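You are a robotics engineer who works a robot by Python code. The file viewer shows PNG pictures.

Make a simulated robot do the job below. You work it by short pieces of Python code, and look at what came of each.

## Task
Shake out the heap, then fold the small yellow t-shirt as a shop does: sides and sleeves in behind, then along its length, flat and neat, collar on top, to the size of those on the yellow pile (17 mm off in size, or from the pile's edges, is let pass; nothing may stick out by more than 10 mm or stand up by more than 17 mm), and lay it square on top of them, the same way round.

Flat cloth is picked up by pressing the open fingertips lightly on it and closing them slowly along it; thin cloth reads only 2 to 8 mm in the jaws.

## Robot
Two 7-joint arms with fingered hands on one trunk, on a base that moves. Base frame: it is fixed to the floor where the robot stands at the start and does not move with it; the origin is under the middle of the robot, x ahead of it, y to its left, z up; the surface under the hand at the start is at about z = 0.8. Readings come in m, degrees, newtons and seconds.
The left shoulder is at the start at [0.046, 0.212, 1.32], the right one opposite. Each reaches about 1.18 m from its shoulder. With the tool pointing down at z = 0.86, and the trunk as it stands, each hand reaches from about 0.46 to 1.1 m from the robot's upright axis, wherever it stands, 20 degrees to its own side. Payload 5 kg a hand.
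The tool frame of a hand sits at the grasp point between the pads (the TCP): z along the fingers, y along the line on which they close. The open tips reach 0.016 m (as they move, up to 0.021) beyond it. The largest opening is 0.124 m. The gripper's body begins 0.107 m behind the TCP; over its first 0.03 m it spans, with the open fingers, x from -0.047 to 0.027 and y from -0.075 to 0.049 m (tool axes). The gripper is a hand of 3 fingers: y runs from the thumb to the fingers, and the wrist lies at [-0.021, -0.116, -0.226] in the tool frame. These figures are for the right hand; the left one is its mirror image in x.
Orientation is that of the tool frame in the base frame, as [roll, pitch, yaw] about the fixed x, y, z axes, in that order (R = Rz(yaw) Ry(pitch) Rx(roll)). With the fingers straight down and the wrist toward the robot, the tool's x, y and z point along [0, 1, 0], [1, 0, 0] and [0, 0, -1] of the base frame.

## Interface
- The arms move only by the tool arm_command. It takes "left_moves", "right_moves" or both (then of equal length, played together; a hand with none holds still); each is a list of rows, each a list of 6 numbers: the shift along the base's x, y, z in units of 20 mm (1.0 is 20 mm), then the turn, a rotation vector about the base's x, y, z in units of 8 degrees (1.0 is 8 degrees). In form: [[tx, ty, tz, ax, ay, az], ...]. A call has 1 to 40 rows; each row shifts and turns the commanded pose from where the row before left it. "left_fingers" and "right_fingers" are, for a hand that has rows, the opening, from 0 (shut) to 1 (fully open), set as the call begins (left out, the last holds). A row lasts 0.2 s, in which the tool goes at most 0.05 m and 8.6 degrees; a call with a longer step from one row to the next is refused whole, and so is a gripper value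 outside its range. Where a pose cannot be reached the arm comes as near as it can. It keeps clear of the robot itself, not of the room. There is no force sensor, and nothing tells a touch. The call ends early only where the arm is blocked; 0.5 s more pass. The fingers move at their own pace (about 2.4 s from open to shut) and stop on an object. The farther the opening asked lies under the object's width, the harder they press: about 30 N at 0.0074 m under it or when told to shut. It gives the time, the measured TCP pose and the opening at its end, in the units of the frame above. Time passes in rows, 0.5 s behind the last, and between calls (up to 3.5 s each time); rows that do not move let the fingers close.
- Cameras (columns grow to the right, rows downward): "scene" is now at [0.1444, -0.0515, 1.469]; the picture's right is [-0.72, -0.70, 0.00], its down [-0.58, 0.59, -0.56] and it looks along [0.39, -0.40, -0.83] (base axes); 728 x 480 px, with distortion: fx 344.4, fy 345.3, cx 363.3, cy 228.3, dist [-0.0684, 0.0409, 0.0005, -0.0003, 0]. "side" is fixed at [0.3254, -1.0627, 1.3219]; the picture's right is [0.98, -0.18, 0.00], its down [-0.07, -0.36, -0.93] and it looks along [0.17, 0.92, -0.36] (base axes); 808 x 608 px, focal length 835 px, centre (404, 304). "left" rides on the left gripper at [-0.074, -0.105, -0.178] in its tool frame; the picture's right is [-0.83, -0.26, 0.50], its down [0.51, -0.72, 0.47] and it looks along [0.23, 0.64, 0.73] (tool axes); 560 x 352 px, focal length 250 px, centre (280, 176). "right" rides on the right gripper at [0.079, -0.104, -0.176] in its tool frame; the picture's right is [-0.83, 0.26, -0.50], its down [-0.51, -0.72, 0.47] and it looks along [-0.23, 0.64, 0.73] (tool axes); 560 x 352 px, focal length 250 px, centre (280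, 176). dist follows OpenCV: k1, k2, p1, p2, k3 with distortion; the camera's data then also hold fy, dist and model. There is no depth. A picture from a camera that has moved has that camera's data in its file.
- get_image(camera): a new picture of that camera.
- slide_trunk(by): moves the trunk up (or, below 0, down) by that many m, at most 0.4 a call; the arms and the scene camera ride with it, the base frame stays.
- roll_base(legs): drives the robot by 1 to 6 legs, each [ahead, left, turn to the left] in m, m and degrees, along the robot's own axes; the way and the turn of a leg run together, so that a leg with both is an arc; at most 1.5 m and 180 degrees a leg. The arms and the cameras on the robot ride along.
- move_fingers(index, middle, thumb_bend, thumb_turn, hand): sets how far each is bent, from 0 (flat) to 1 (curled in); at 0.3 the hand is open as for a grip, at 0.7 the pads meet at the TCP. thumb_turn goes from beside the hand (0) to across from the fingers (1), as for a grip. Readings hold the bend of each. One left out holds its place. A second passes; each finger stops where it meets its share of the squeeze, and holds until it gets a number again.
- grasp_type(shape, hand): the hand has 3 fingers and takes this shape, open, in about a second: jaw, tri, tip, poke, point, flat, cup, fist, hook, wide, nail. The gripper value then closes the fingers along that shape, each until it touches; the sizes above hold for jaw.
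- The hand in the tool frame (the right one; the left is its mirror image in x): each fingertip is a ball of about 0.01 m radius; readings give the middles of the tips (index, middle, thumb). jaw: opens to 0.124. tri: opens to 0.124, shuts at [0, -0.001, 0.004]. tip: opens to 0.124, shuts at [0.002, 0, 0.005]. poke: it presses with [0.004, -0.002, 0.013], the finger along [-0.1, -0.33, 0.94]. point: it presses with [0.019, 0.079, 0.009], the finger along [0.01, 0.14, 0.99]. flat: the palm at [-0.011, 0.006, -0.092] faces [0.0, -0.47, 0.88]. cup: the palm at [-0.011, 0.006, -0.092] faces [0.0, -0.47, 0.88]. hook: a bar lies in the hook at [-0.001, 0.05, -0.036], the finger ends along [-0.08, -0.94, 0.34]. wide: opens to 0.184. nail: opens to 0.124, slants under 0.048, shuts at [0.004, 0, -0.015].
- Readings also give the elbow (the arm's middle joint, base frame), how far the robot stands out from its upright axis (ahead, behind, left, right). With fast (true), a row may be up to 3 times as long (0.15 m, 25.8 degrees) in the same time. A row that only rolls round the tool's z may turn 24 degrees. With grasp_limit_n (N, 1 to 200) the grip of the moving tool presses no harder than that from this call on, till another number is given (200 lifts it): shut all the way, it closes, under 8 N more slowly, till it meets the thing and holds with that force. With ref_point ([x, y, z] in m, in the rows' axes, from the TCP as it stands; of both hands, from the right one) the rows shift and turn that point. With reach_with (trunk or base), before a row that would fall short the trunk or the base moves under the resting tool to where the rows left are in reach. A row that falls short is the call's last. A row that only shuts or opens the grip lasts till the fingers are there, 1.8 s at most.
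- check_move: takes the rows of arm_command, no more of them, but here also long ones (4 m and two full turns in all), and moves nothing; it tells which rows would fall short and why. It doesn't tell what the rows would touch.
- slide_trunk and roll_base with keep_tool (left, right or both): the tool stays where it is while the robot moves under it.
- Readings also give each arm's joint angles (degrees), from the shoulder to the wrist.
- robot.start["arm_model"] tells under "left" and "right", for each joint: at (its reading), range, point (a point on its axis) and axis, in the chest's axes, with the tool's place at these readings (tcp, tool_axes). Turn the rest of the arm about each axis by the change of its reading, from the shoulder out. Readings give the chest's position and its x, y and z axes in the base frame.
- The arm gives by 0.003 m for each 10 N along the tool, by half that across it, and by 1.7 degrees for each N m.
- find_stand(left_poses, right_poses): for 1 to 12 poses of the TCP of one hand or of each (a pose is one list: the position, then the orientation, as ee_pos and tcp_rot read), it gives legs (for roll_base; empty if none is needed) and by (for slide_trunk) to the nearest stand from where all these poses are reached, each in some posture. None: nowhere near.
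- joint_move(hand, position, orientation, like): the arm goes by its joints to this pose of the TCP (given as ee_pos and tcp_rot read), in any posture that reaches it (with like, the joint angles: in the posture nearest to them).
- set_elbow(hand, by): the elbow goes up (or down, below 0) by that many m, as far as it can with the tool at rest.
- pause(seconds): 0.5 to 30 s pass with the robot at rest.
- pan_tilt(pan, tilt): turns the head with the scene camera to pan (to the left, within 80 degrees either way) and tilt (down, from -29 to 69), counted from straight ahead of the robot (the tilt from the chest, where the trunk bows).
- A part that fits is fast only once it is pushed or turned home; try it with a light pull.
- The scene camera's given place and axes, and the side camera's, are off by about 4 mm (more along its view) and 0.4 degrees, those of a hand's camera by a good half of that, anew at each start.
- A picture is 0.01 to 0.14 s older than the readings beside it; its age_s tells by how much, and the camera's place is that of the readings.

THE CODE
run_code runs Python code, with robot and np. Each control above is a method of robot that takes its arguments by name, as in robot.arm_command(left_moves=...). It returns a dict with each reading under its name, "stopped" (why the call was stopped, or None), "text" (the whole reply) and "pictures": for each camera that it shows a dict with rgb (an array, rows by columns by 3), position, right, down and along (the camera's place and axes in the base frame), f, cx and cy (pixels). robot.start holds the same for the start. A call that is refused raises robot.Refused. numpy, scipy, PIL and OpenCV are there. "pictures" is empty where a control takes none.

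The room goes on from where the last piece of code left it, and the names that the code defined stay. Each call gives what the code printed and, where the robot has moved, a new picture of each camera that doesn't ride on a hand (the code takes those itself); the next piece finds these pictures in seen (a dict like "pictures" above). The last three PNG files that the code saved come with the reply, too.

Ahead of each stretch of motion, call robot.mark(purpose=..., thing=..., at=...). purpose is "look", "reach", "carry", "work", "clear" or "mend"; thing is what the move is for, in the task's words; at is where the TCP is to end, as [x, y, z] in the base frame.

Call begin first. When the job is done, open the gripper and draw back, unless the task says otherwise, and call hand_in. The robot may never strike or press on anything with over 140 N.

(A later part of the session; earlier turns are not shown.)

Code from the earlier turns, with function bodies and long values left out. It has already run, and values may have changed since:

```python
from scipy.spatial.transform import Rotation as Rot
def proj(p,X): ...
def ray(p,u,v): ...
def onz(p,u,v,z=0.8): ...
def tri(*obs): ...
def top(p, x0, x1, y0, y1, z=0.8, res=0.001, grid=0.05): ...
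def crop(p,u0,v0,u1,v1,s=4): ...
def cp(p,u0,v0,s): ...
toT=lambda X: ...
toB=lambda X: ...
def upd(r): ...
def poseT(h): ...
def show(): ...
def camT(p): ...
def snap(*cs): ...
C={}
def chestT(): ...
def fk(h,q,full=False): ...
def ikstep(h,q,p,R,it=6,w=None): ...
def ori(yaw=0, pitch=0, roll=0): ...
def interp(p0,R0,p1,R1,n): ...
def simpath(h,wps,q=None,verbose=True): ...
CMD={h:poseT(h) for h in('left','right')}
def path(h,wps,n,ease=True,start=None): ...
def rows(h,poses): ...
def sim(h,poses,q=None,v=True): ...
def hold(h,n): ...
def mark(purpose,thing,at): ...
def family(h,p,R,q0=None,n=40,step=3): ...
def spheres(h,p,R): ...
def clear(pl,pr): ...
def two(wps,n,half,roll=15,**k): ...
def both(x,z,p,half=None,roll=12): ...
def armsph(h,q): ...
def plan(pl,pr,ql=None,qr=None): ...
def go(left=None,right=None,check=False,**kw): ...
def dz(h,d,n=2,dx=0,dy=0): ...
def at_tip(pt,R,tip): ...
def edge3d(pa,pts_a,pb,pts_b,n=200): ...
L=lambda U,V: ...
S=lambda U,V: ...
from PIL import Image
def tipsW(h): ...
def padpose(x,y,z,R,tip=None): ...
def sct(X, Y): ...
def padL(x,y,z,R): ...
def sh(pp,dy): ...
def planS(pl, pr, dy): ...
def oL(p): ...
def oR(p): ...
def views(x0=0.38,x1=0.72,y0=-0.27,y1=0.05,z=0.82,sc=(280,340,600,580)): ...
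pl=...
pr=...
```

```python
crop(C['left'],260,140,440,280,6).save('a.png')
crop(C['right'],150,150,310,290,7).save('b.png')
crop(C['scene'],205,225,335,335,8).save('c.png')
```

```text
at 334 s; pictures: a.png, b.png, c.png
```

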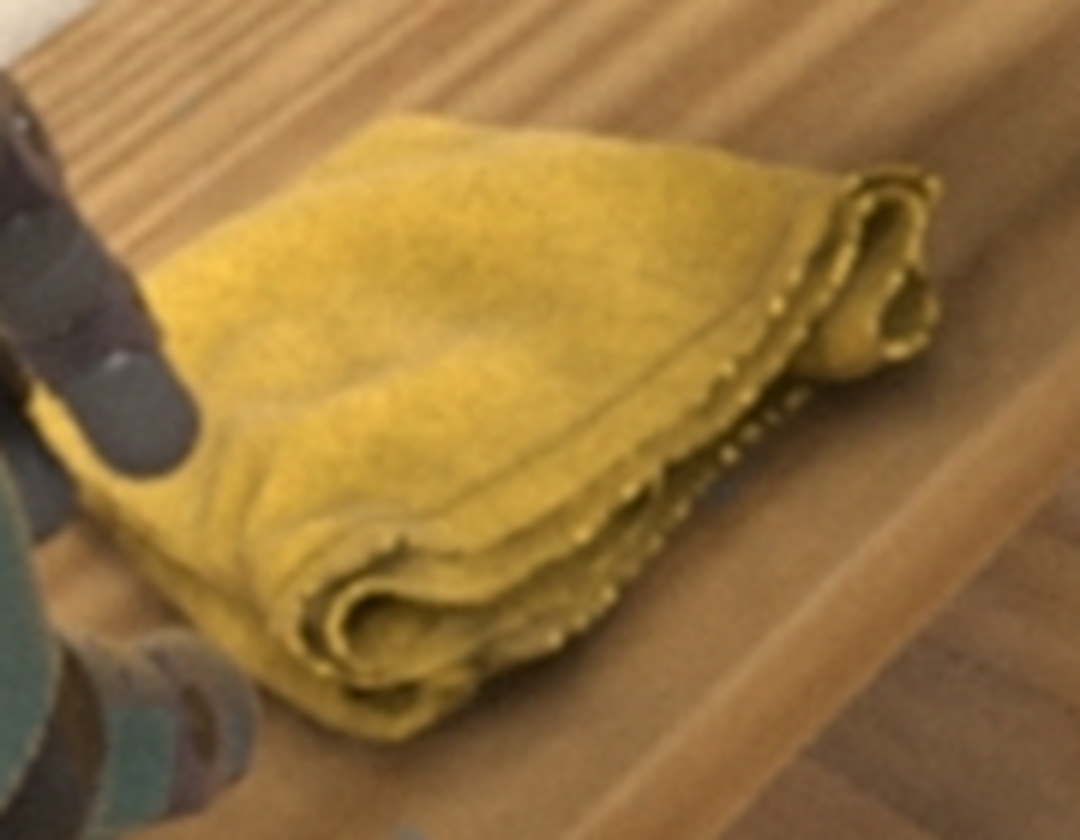

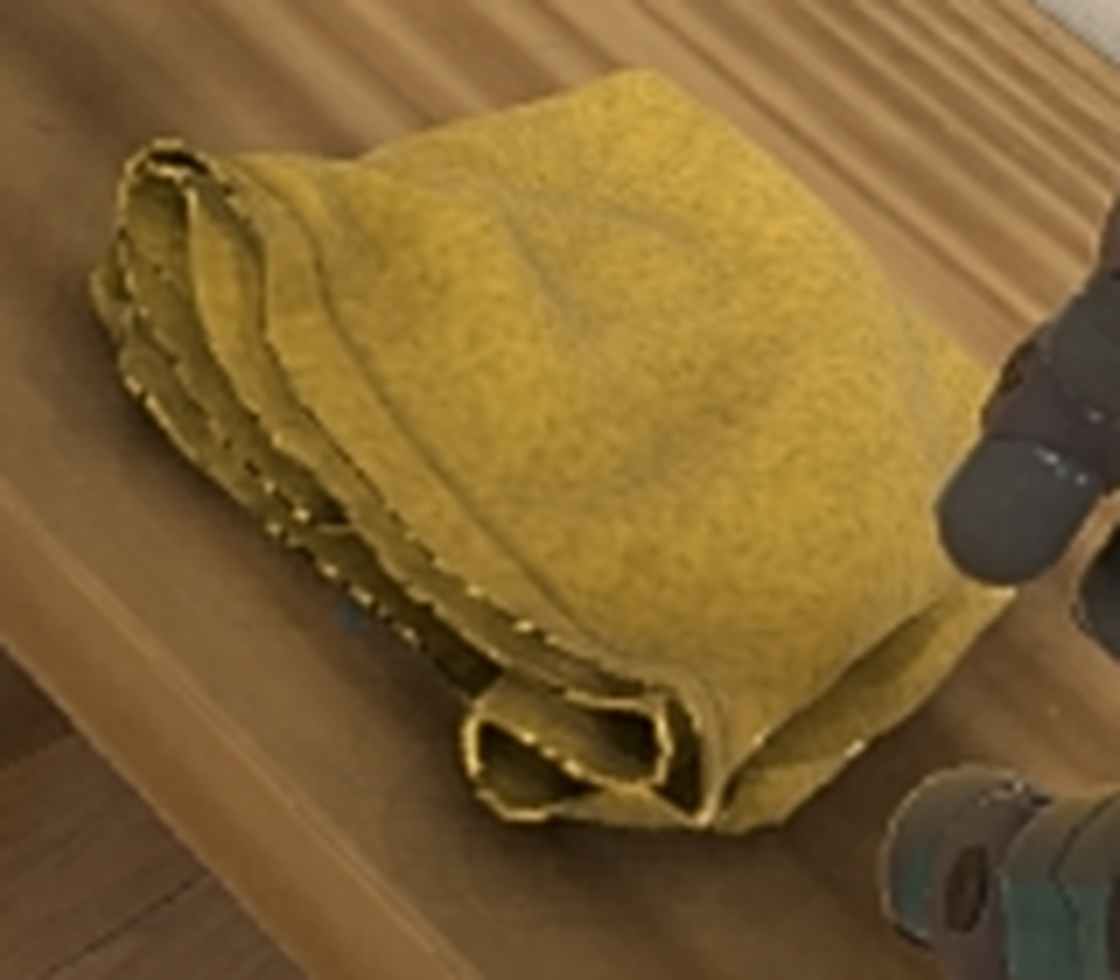

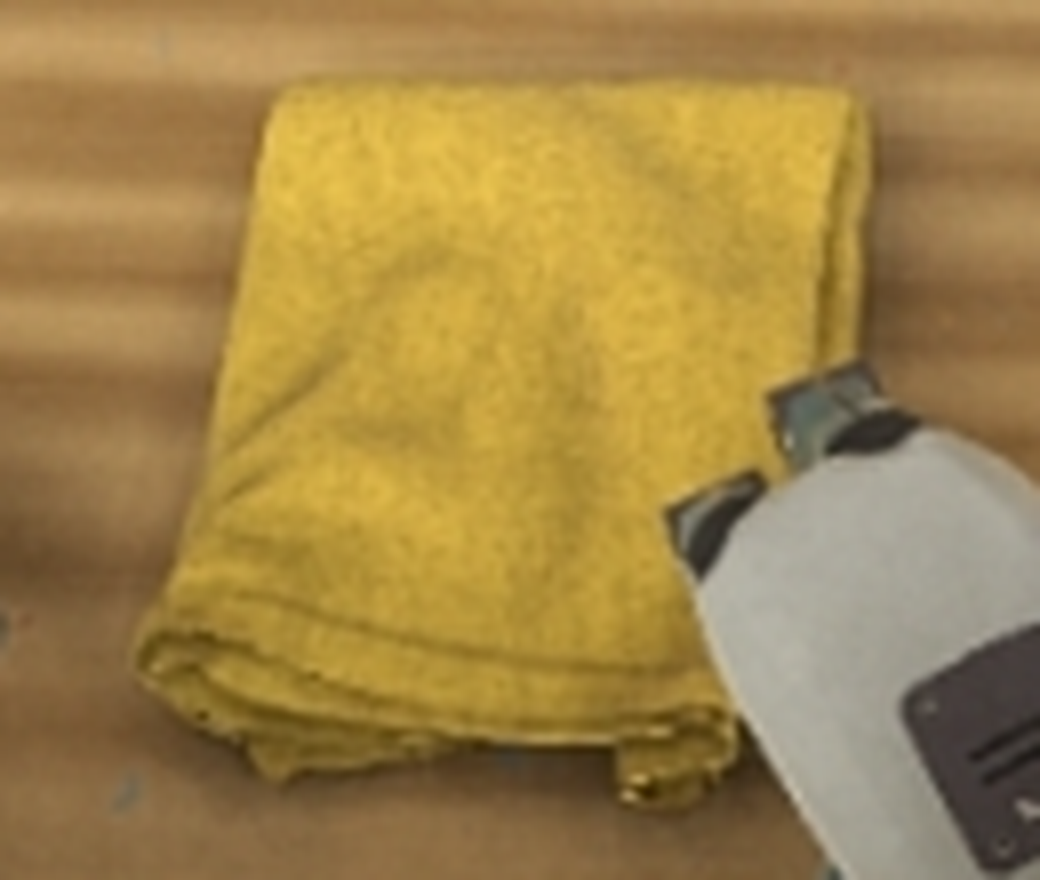

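```python
L_=cp(C['left'],260,140,6); R_=cp(C['right'],150,150,7); S_=cp(C['scene'],205,225,8); D_=cp(C['side'],280,340,3)
print('left hem top',tri(L_(365,560),R_(170,143),S_(165,635),D_(215,226)))
print('left hem inner top',tri(L_(370,592),R_(175,170),S_(175,655)))
print('right hem top',tri(L_(890,168),R_(675,685),S_(705,705),D_(80,412)))
print('right hem outer',tri(L_(938,183),R_(708,822),S_(738,750)))
print('roll tip',tri(L_(900,355),R_(485,790),S_(630,800),D_(46,466)))
print('shoulder R',tri(R_(750,830),D_(135,535)))
print('collar tip L',tri(L_(400,738),S_(278,780),D_(135,320)))
print('hem mid',tri(L_(730,370),R_(440,570)))
for uv in [(640,258),(665,430),(655,560),(600,588),(600,515),(300,490),(135,535),(360,560)]:
    p,u,v=D_(*uv); d=ray(p,u,v); o=np.array(p['position'])
    print(uv,[(Y,(o+d*(Y-o[1])/d[1]).round(3)) for Y in (-0.02,-0.19)])
```

```text
left hem top (array([ 0.4536, -0.0342,  0.8396]), [array([-5.5,  4. ]), array([4.5, 4.2]), array([ 0.9, -0.4]), array([-4.9, -3.1])])
left hem inner top (array([ 0.445 , -0.0366,  0.8415]), [array([-1.5, -1. ]), array([0.3, 1.2]), array([-0.4,  0.7])])
right hem top (array([ 0.4378, -0.1716,  0.8376]), [array([-4.5,  2.4]), array([1.9, 3.2]), array([ 0.2, -0.9]), array([-4.7, -1.6])])
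right hem outer (array([ 0.4286, -0.1824,  0.8313]), [array([ 1.3, -0.2]), array([-2.7, -2.2]), array([ 1.5, -0.8])])
roll tip (array([ 0.4256, -0.1531,  0.8057]), [array([1.1, 2.2]), array([-1.3,  0.8]), array([ 2.4, -0.6]), array([ 1.8, -4.7])])
shoulder R (array([ 0.4666, -0.1883,  0.8017]), [array([-0.1,  1.4]), array([ 1. , -1.4])])
collar tip L (array([ 0.4362, -0.0415,  0.7993]), [array([16.9, -0.1]), array([-5.6, -2.2]), array([ 7.1, -3. ])])
hem mid (array([ 0.4365, -0.1234,  0.8257]), [array([0.4, 0.4]), array([ 0.5, -0.5])])
(640, 258) [(-0.02, array([ 0.627, -0.02 ,  0.829])), (-0.19, array([ 0.635, -0.19 ,  0.926]))]
(665, 430) [(-0.02, array([ 0.64 , -0.02 ,  0.752])), (-0.19, array([ 0.645, -0.19 ,  0.863]))]
(655, 560) [(-0.02, array([ 0.639, -0.02 ,  0.689])), (-0.19, array([ 0.644, -0.19 ,  0.812]))]
(600, 588) [(-0.02, array([ 0.617, -0.02 ,  0.672])), (-0.19, array([ 0.626, -0.19 ,  0.799]))]
(600, 515) [(-0.02, array([ 0.615, -0.02 ,  0.708])), (-0.19, array([ 0.625, -0.19 ,  0.828]))]
(300, 490) [(-0.02, array([ 0.49 , -0.02 ,  0.706])), (-0.19, array([ 0.524, -0.19 ,  0.826]))]
(135, 535) [(-0.02, array([ 0.417, -0.02 ,  0.675])), (-0.19, array([ 0.466, -0.19 ,  0.801]))]
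(360, 560) [(-0.02, array([ 0.515, -0.02 ,  0.674])), (-0.19, array([ 0.545, -0.19 ,  0.8  ]))]
at 334 s; pictures: none, as the robot has not moved
```

```python
def RY(a): return Rot.from_euler('y',-a,degrees=True).as_matrix()   # a>0: fingers swing forward
def RZ(a): return Rot.from_euler('z',a,degrees=True).as_matrix()
for (yw,pt,ln) in [(16,-10,7),(20,-10,7),(14,-10,10),(20,-6,5),(10,-10,12)]:
    RL0=ori(-yw,pt,-ln); RR0=ori(yw,pt,ln)
    print('---',yw,pt,ln)
    pl=path('left',[((0.55,-0.03,0.91),ori(-yw,5,-ln)),((0.64,-0.038,0.86),RL0),((0.635,-0.038,0.82),RL0)],14)
    pr=path('right',[((0.55,-0.18,0.91),ori(yw,5,ln)),((0.64,-0.166,0.86),RR0),((0.635,-0.166,0.82),RR0)],14)
    ql,qr=plan(pl,pr)
    A=[(0.56,0.96,20),(0.60,1.10,40)]
    pl2=path('left',[((x,-0.038,z),RY(a)@RL0) for x,z,a in A]+[((0.76,-0.41,1.08),RY(45)@RL0),((0.68,-0.41,0.97),RY(60)@RL0),((0.65,-0.415,0.875),RY(72)@RL0)],40,start=pl[-1])
    pr2=path('right',[((x,-0.166,z),RY(a)@RR0) for x,z,a in A]+[((0.76,-0.538,1.08),RY(45)@RR0),((0.68,-0.538,0.97),RY(60)@RR0),((0.66,-0.543,0.875),RY(72)@RR0)],40,start=pr[-1])
    plan(pl2,pr2,ql,qr)
```

```text
--- 16 -10 7
arm-arm 0.007  maxY 0.264 elbowY 0.199 table 0.101 under shelf z 0.00 err 0.0000 q6 -84 
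   ql [ 35.  34. -15. 104.  42. -81.   8.] qr [ 77.  19. -82.  95.  39. -70.  64.] elbows [0.17 0.16 0.94] [ 0.42 -0.65  1.08]
arm-arm 0.005  maxY 0.280 elbowY 0.215 table 0.027 under shelf z 1.17 err 0.0000 q6 -93 
   ql [ 16.   1. -33. 104. -79. -20.  63.] qr [ 49.  60. -75. 110. -73. -51. 116.] elbows [ 0.03 -0.11  0.84] [ 0.17 -0.92  1.09]
--- 20 -10 7
arm-arm 0.019  maxY 0.278 elbowY 0.213 table 0.101 under shelf z 0.00 err 0.0000 q6 -83 
   ql [ 36.  36. -16. 103.  45. -80.   5.] qr [ 79.  20. -84.  95.  42. -67.  61.] elbows [0.17 0.17 0.95] [ 0.43 -0.65  1.09]
arm-arm 0.017  maxY 0.297 elbowY 0.232 table 0.030 under shelf z 1.17 err 0.0000 q6 -90 
   ql [ 17.   2. -33. 105. -73. -20.  55.] qr [ 50.  61. -75. 111. -73. -50. 113.] elbows [ 0.04 -0.1   0.84] [ 0.17 -0.92  1.1 ]
--- 14 -10 10
arm-arm 0.020  maxY 0.262 elbowY 0.197 table 0.100 under shelf z 0.00 err 0.0000 q6 -84 
   ql [ 34.  34. -13. 104.  44. -80.  10.] qr [ 76.  20. -81.  96.  40. -69.  67.] elbows [0.17 0.16 0.94] [ 0.42 -0.66  1.08]
arm-arm 0.018  maxY 0.279 elbowY 0.214 table 0.026 under shelf z 1.17 err 0.0000 q6 -91 
   ql [ 12.  -6. -25. 104. -74. -10.  57.] qr [ 45.  60. -70. 110. -75. -48. 121.] elbows [ 0.   -0.16  0.84] [ 0.16 -0.92  1.09]
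--- 20 -6 5
arm-arm 0.017  maxY 0.274 elbowY 0.209 table 0.101 under shelf z 0.00 err 0.0000 q6 -80 
   ql [ 33.  35. -15. 106.  43. -77.   4.] qr [ 78.  20. -84.  97.  36. -68.  63.] elbows [0.16 0.17 0.94] [ 0.42 -0.66  1.09]
arm-arm 0.015  maxY 0.286 elbowY 0.221 table 0.013 under shelf z 1.17 err 0.0081 q6 -92 
   ql [  6. -23. -11. 103. -83.  11.  42.] qr [ 51.  60. -78. 109. -78. -54. 115.] elbows [-0.04 -0.29  0.89] [ 0.18 -0.92  1.09]
--- 10 -10 12
arm-arm 0.022  maxY 0.251 elbowY 0.186 table 0.099 under shelf z 0.00 err 0.0000 q6 -84 
   ql [ 33.  33. -11. 104.  42. -81.  13.] qr [ 74.  21. -79.  96.  38. -70.  71.] elbows [0.16 0.15 0.93] [ 0.41 -0.66  1.07]
arm-arm 0.020  maxY 0.265 elbowY 0.200 table 0.022 under shelf z 1.17 err 0.0000 q6 -92 
   ql [ 10. -11. -20. 104. -71.  -2.  53.] qr [ 42.  59. -66. 109. -78. -47. 127.] elbows [-0.01 -0.2   0.85] [ 0.15 -0.92  1.08]
at 334 s; pictures: none, as the robot has not moved
```

```python
RL0=ori(-17,-10,-9); RR0=ori(17,-10,9)
mark('reach','small yellow t-shirt',(0.64,-0.165,0.86))
pl=path('left',[((0.53,-0.02,0.91),ori(-21,8,-7)),((0.625,-0.037,0.885),RL0),((0.643,-0.041,0.856),RL0)],13)
pr=path('right',[((0.53,-0.19,0.91),ori(21,8,7)),((0.625,-0.168,0.885),RR0),((0.639,-0.163,0.856),RR0)],13)
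plan(pl,pr)
r=go(left=pl,right=pr,lf=0.26,rf=0.30)
snap('scene','side','left','right'); views()
print(tipsW('left'),tipsW('right'))
```

```text
arm-arm 0.017  maxY 0.286 elbowY 0.221 table 0.136 under shelf z 0.00 err 0.0000 q6 -85 
   ql [ 38.  36. -16. 105.  47. -83.  10.] qr [ 80.  20. -82.  97.  44. -70.  65.] elbows [0.19 0.18 0.96] [ 0.43 -0.66  1.11]
left meas-cmd mm [ 1.6 -1.1 -1.2] deg [ 0.2 -0.2  0.1] tips [[-0.0077, 0.0252, 0.0053], [0.0153, 0.0256, 0.0051], [0.0001, -0.0267, 0.0039]] bend [0.6, 0.6, 0.6, 1.0]
right meas-cmd mm [ 1.   0.2 -1.2] deg [ 0.1  0.  -0.2] tips [[0.0075, 0.0286, 0.005], [-0.0159, 0.028, 0.0052], [0.0007, -0.0289, 0.0025]] bend [0.59, 0.58, 0.58, 1.0]
t 337.1 stopped None base [-0.1217, -0.2869, -19.8] chest [ 0.0071 -0.311   1.3265]
left p [ 0.6446 -0.0421  0.8548] y [ 0.94 -0.28 -0.17] z [-0.21 -0.1  -0.97] gap 0.0312 elbow [0.188 0.172 0.959] q [37.8, 35.6, -15.5, 104.5, 45.8, -83.0, 9.7]
right p [ 0.64   -0.1628  0.8548] y [ 0.94  0.28 -0.17] z [-0.21  0.1  -0.97] gap 0.0369 elbow [ 0.431 -0.655  1.101] q [79.5, 20.3, -81.5, 96.6, 43.3, -70.2, 64.3]
[[ 0.6652 -0.0571  0.8465]
 [ 0.6716 -0.0352  0.8432]
 [ 0.6186 -0.0347  0.8556]] [[ 0.664  -0.147   0.8462]
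 [ 0.6694 -0.1695  0.8424]
 [ 0.612  -0.1701  0.8575]]
at 337 s; pictures: scene, side, a.png, b.png, c.png
```

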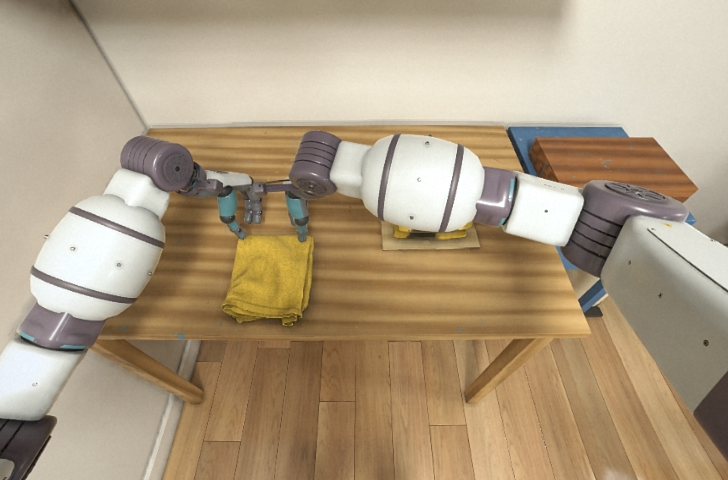

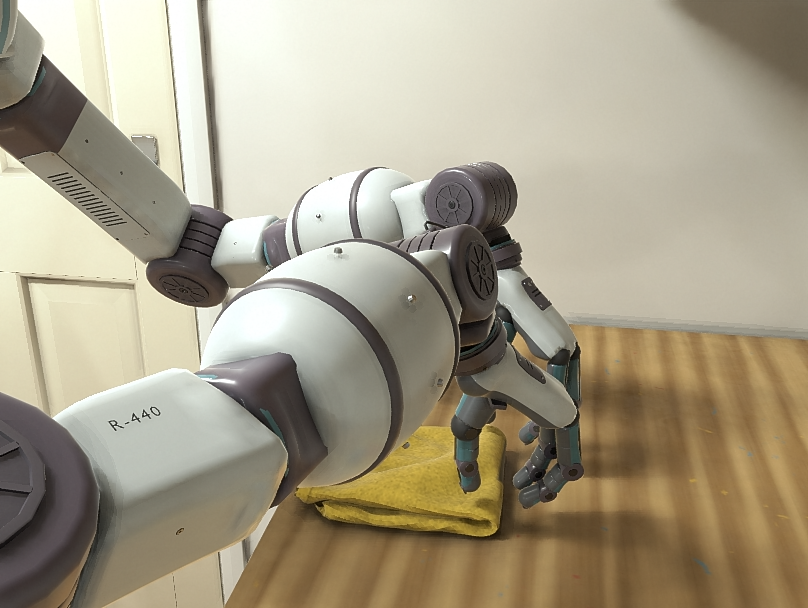

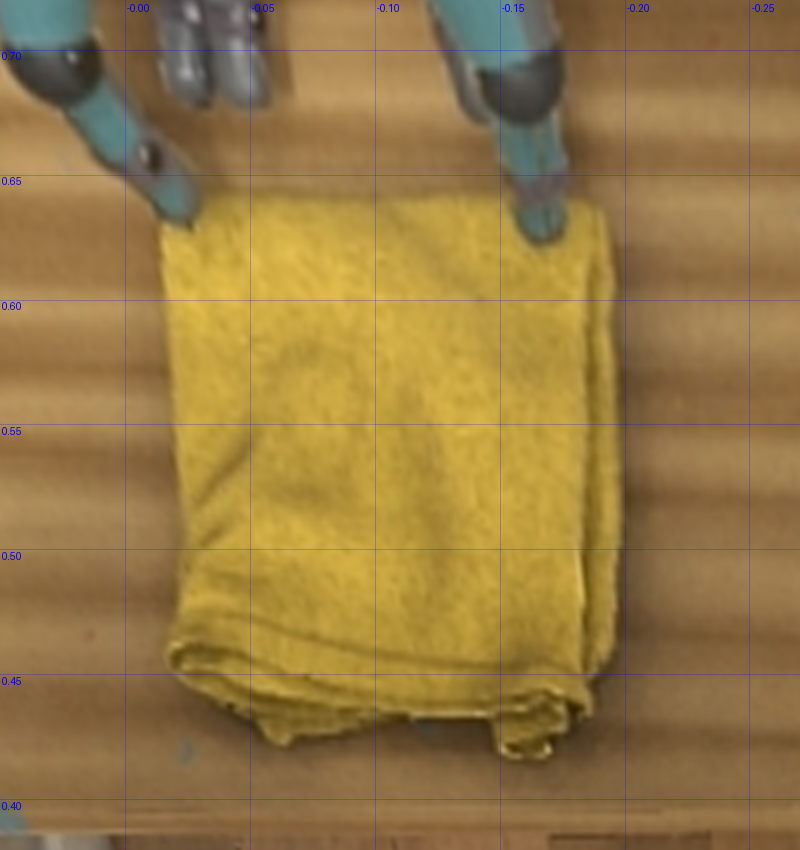

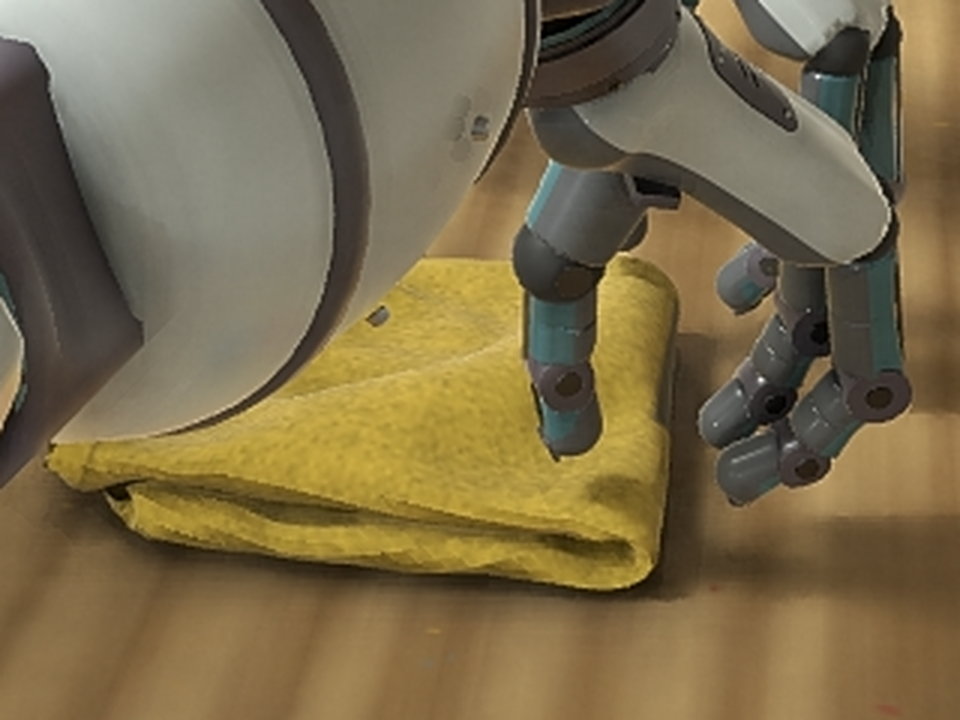

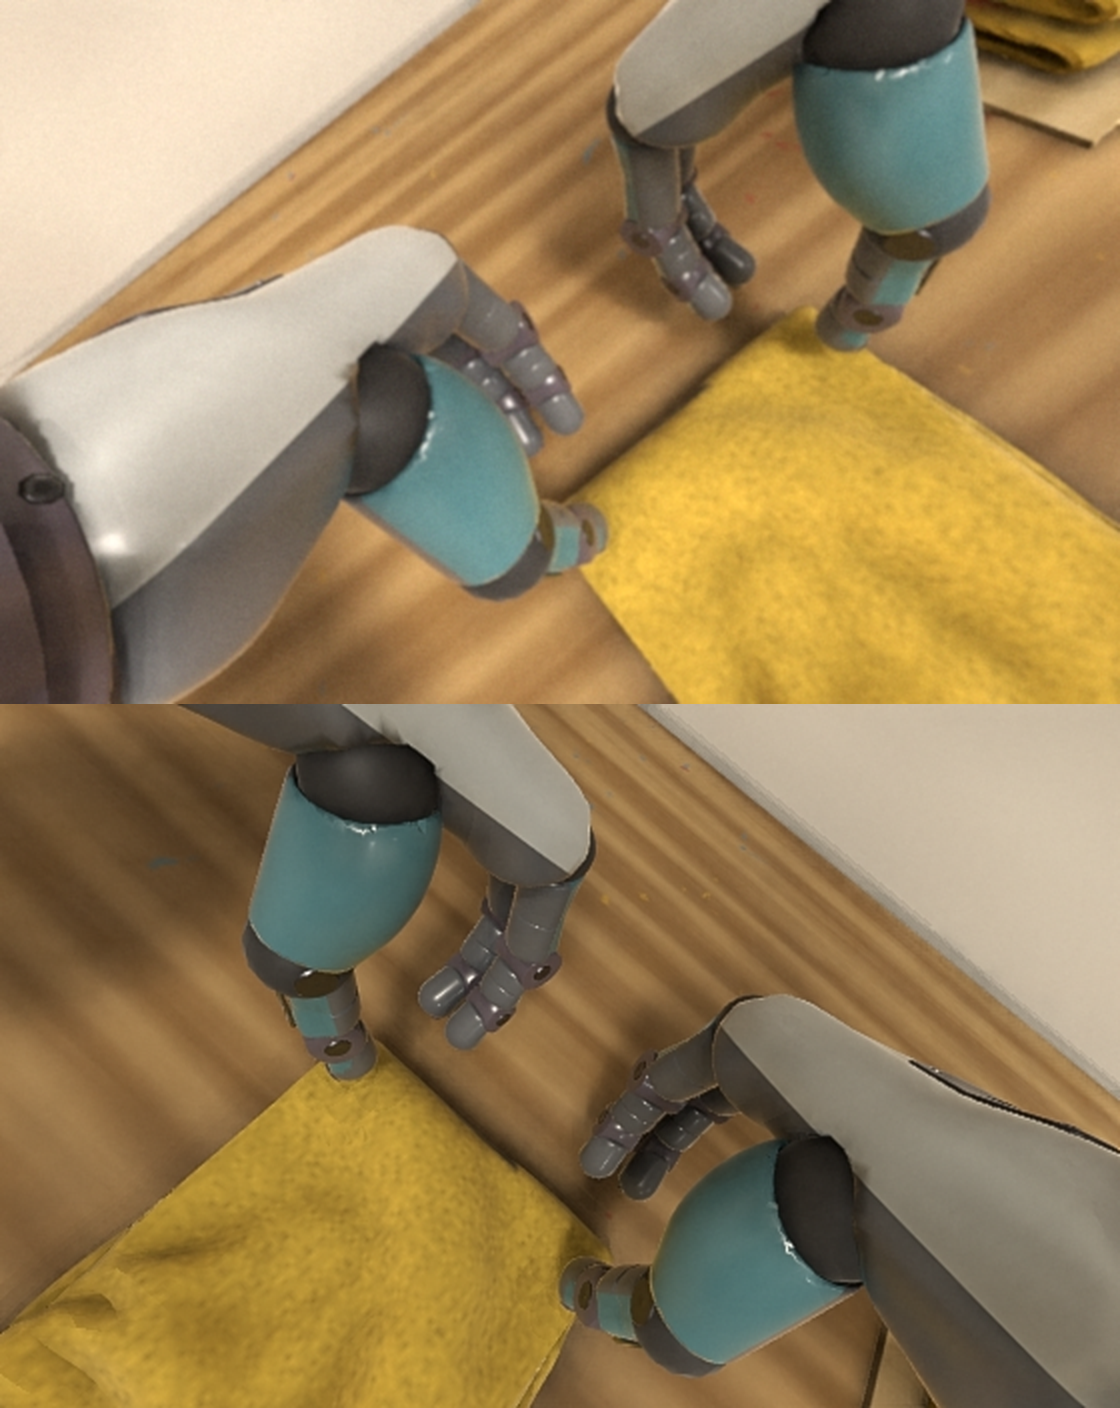

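```python
top(C['left'],0.55,0.70,-0.22,0.02,0.82,0.00025,0.01).save('a.png')
top(C['right'],0.55,0.70,-0.22,0.02,0.82,0.00025,0.01).save('b.png')
print(C['left']['position'],C['right']['position'])
D_=cp(C['side'],280,340,3)
for h in ('left','right'):
    print(h,[((proj(C['side'],t)-[280,340])*3).round(0) for t in tipsW(h)])
```

```text
[ 0.5642 -0.0663  1.0636] [ 0.5577 -0.1131  1.0664]
left [array([736., 274.]), array([755., 254.]), array([617., 214.])]
right [array([724., 406.]), array([738., 454.]), array([567., 401.])]
at 337 s; pictures: a.png, b.png
```

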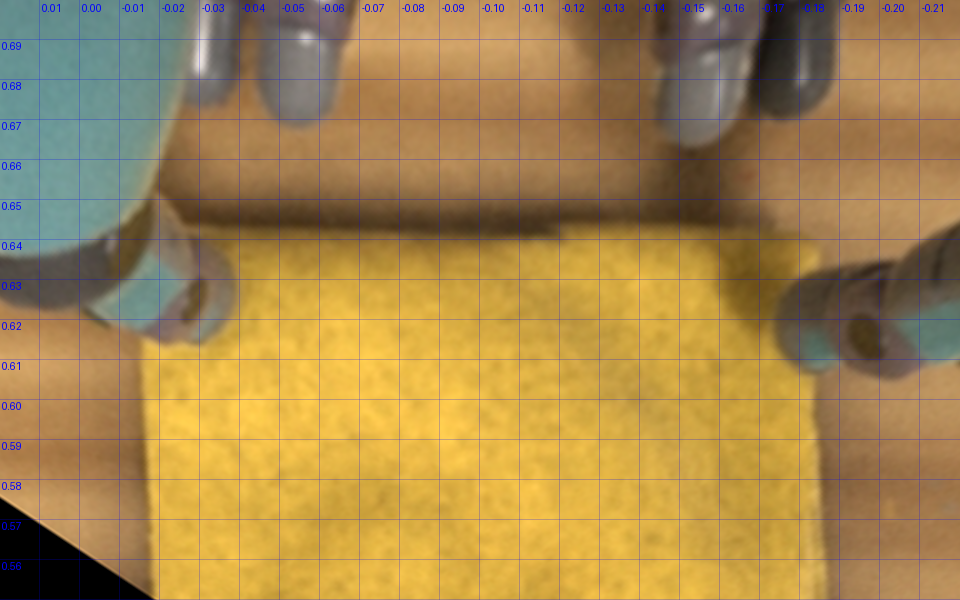

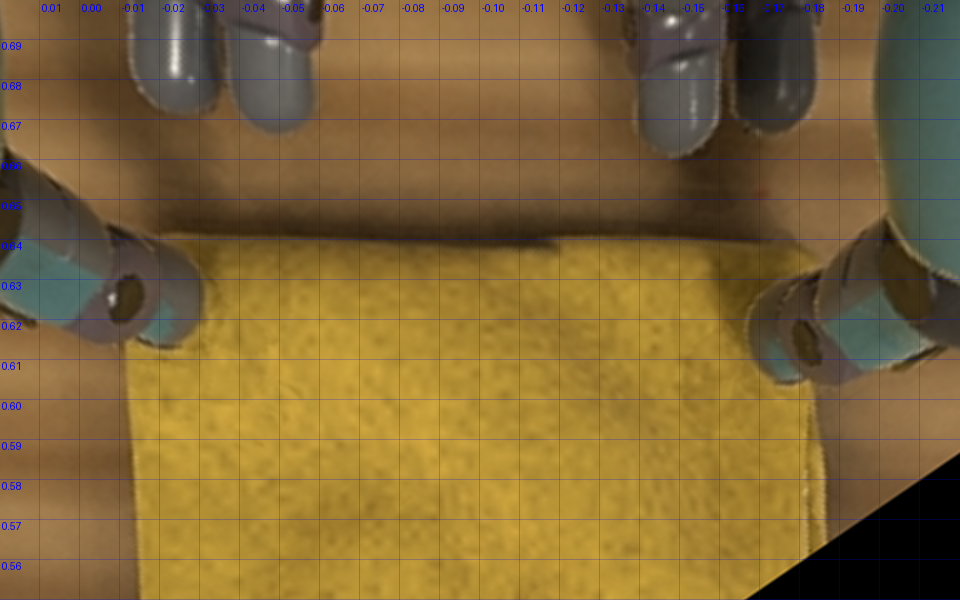

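```python
mark('reach','small yellow t-shirt',(0.638,-0.160,0.825))
pl=path('left',[(CMD['left'][0]+[0.001,0.003,-0.034],RL0)],5); pr=path('right',[(CMD['right'][0]+[-0.001,0.003,-0.031],RR0)],5)
r=go(left=pl,right=pr)
snap('scene','side','left','right'); views()
print(tipsW('left'),tipsW('right'))
```

```text
left meas-cmd mm [ 0.7 -0.5 -0.6] deg [ 0.3 -0.3  0.2] tips [[-0.0077, 0.0252, 0.0053], [0.0153, 0.0256, 0.0051], [0.0001, -0.0267, 0.0039]] bend [0.6, 0.6, 0.6, 1.0]
right meas-cmd mm [ 0.2  0.3 -0.5] deg [ 0.1  0.  -0.2] tips [[0.0075, 0.0286, 0.005], [-0.0159, 0.028, 0.0052], [0.0007, -0.0289, 0.0025]] bend [0.59, 0.58, 0.58, 1.0]
t 338.5 stopped None base [-0.1218, -0.2869, -19.8] chest [ 0.0064 -0.311   1.3262]
left p [ 0.6447 -0.0385  0.8214] y [ 0.94 -0.28 -0.17] z [-0.2  -0.1  -0.97] gap 0.0312 elbow [0.178 0.168 0.952] q [36.1, 35.2, -15.9, 102.1, 44.9, -79.6, 8.0]
right p [ 0.6382 -0.1597  0.8245] y [ 0.94  0.28 -0.17] z [-0.21  0.1  -0.97] gap 0.0369 elbow [ 0.426 -0.65   1.089] q [78.0, 19.6, -82.9, 94.5, 41.5, -67.8, 64.5]
[[ 0.6654 -0.0535  0.8131]
 [ 0.6719 -0.0316  0.8098]
 [ 0.6188 -0.0312  0.8221]] [[ 0.6622 -0.1439  0.8159]
 [ 0.6676 -0.1663  0.8121]
 [ 0.6103 -0.167   0.8272]]
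at 338 s; pictures: scene, side, a.png, b.png, c.png
```

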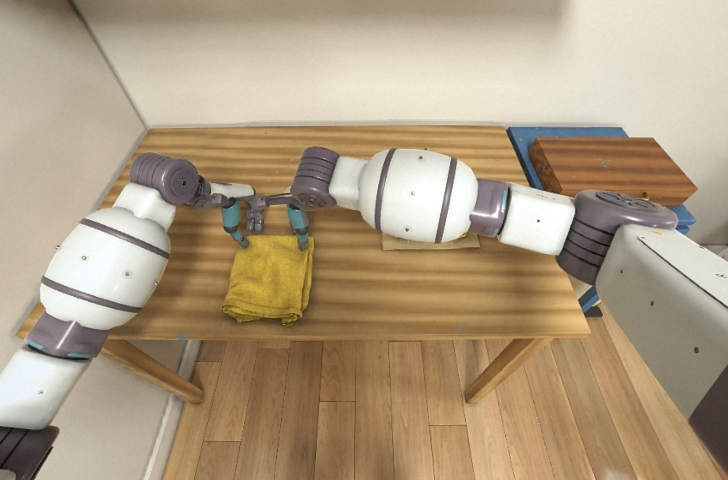

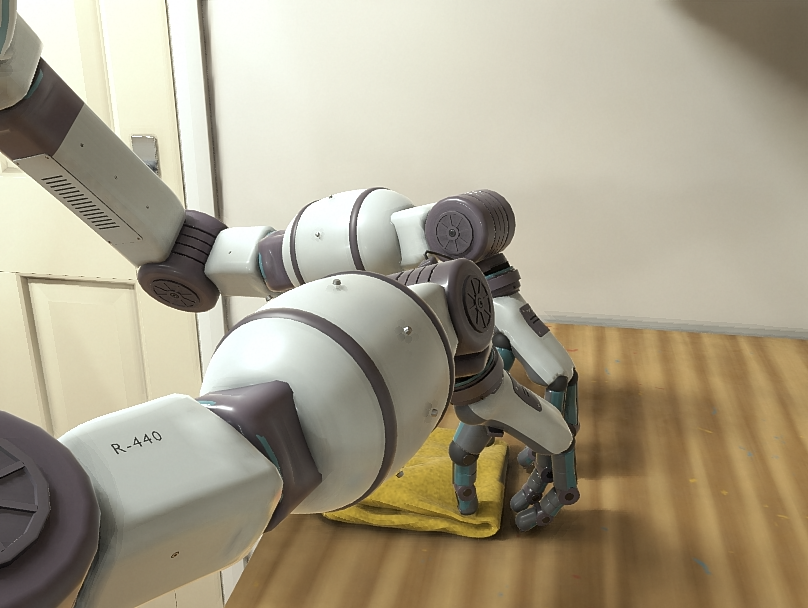

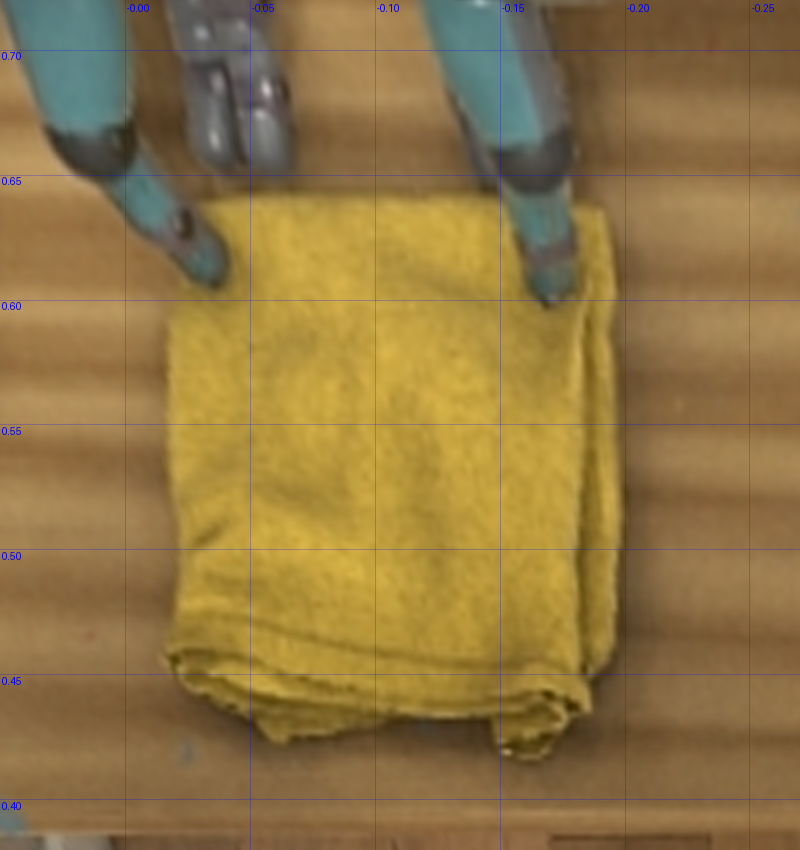

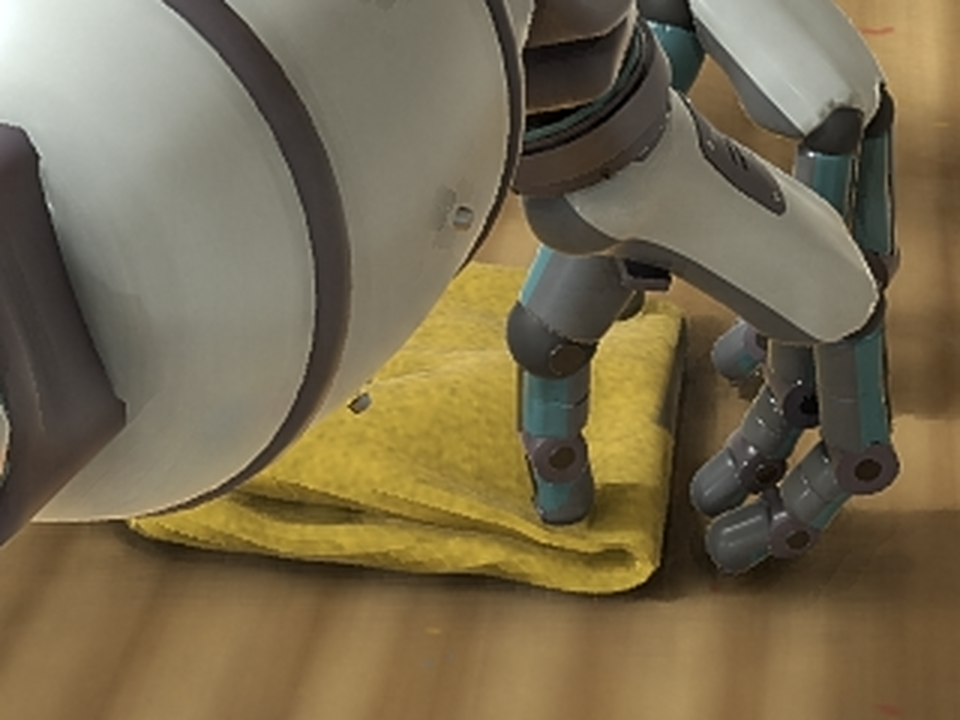

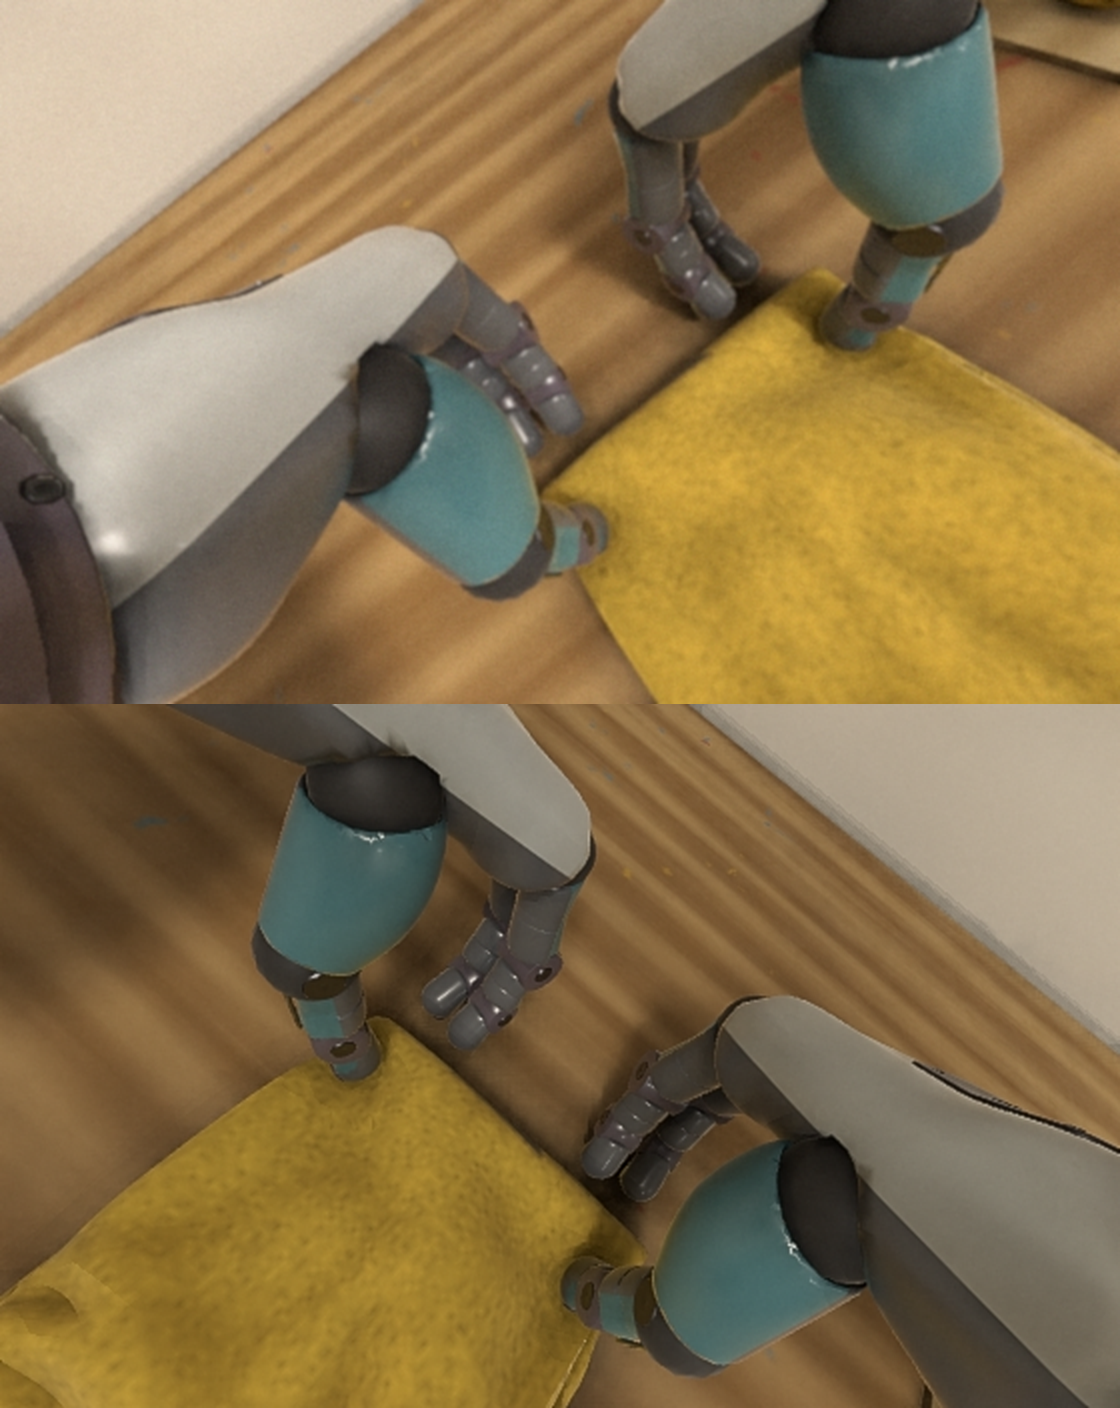

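```python
mark('work','small yellow t-shirt',(0.626,-0.160,0.822))
pl=dz('left',-0.002,1,dx=-0.003); pr=dz('right',-0.0035,1,dx=-0.003)
pl+=path('left',[(pl[-1][0]+[-0.006,0,0],RL0)],2,ease=False,start=pl[-1]); pr+=path('right',[(pr[-1][0]+[-0.007,0,0],RR0)],2,ease=False,start=pr[-1])
r=go(left=pl,right=pr,lf=0.15,rf=0.17)
snap('side'); crop(C['side'],430,440,600,560,5).save('a.png')
print(tipsW('left'),tipsW('right'))
snap('left','right')
I=Image.new('RGB',(1120,1408))
I.paste(crop(C['left'],220,80,500,256+0,4),(0,0)); I.paste(crop(C['right'],100,120,380,296,4),(0,704)); I.save('c.png')
```

```text
left meas-cmd mm [ 0.4 -0.7 -0.4] deg [ 0.3 -0.3  0.2] tips [[-0.0083, 0.0143, 0.003], [0.015, 0.0148, 0.0029], [-0.0013, -0.0084, -0.0001]] bend [0.7, 0.68, 0.65, 1.0]
right meas-cmd mm [-0.1  0.1 -0.5] deg [ 0.1  0.  -0.2] tips [[0.0087, 0.0139, 0.0031], [-0.016, 0.0176, 0.0032], [0.0006, -0.0098, -0.0002]] bend [0.7, 0.66, 0.65, 1.0]
t 339.5 stopped None base [-0.1218, -0.2869, -19.8] chest [ 0.0065 -0.3111  1.3259]
left p [ 0.6354 -0.0387  0.8196] y [ 0.94 -0.28 -0.17] z [-0.2  -0.1  -0.97] gap 0.0182 elbow [0.169 0.168 0.948] q [34.8, 35.1, -15.1, 103.4, 44.5, -79.8, 8.0]
right p [ 0.6279 -0.1599  0.821 ] y [ 0.94  0.28 -0.17] z [-0.21  0.1  -0.97] gap 0.0231 elbow [ 0.423 -0.652  1.084] q [77.5, 20.0, -83.1, 95.9, 40.5, -68.3, 65.5]
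[[ 0.6461 -0.0509  0.8155]
 [ 0.6526 -0.0288  0.812 ]
 [ 0.6271 -0.0375  0.8213]] [[ 0.6381 -0.1473  0.8169]
 [ 0.6479 -0.1698  0.8123]
 [ 0.6185 -0.1621  0.823 ]]
at 340 s; pictures: scene, side, a.png, c.png
```

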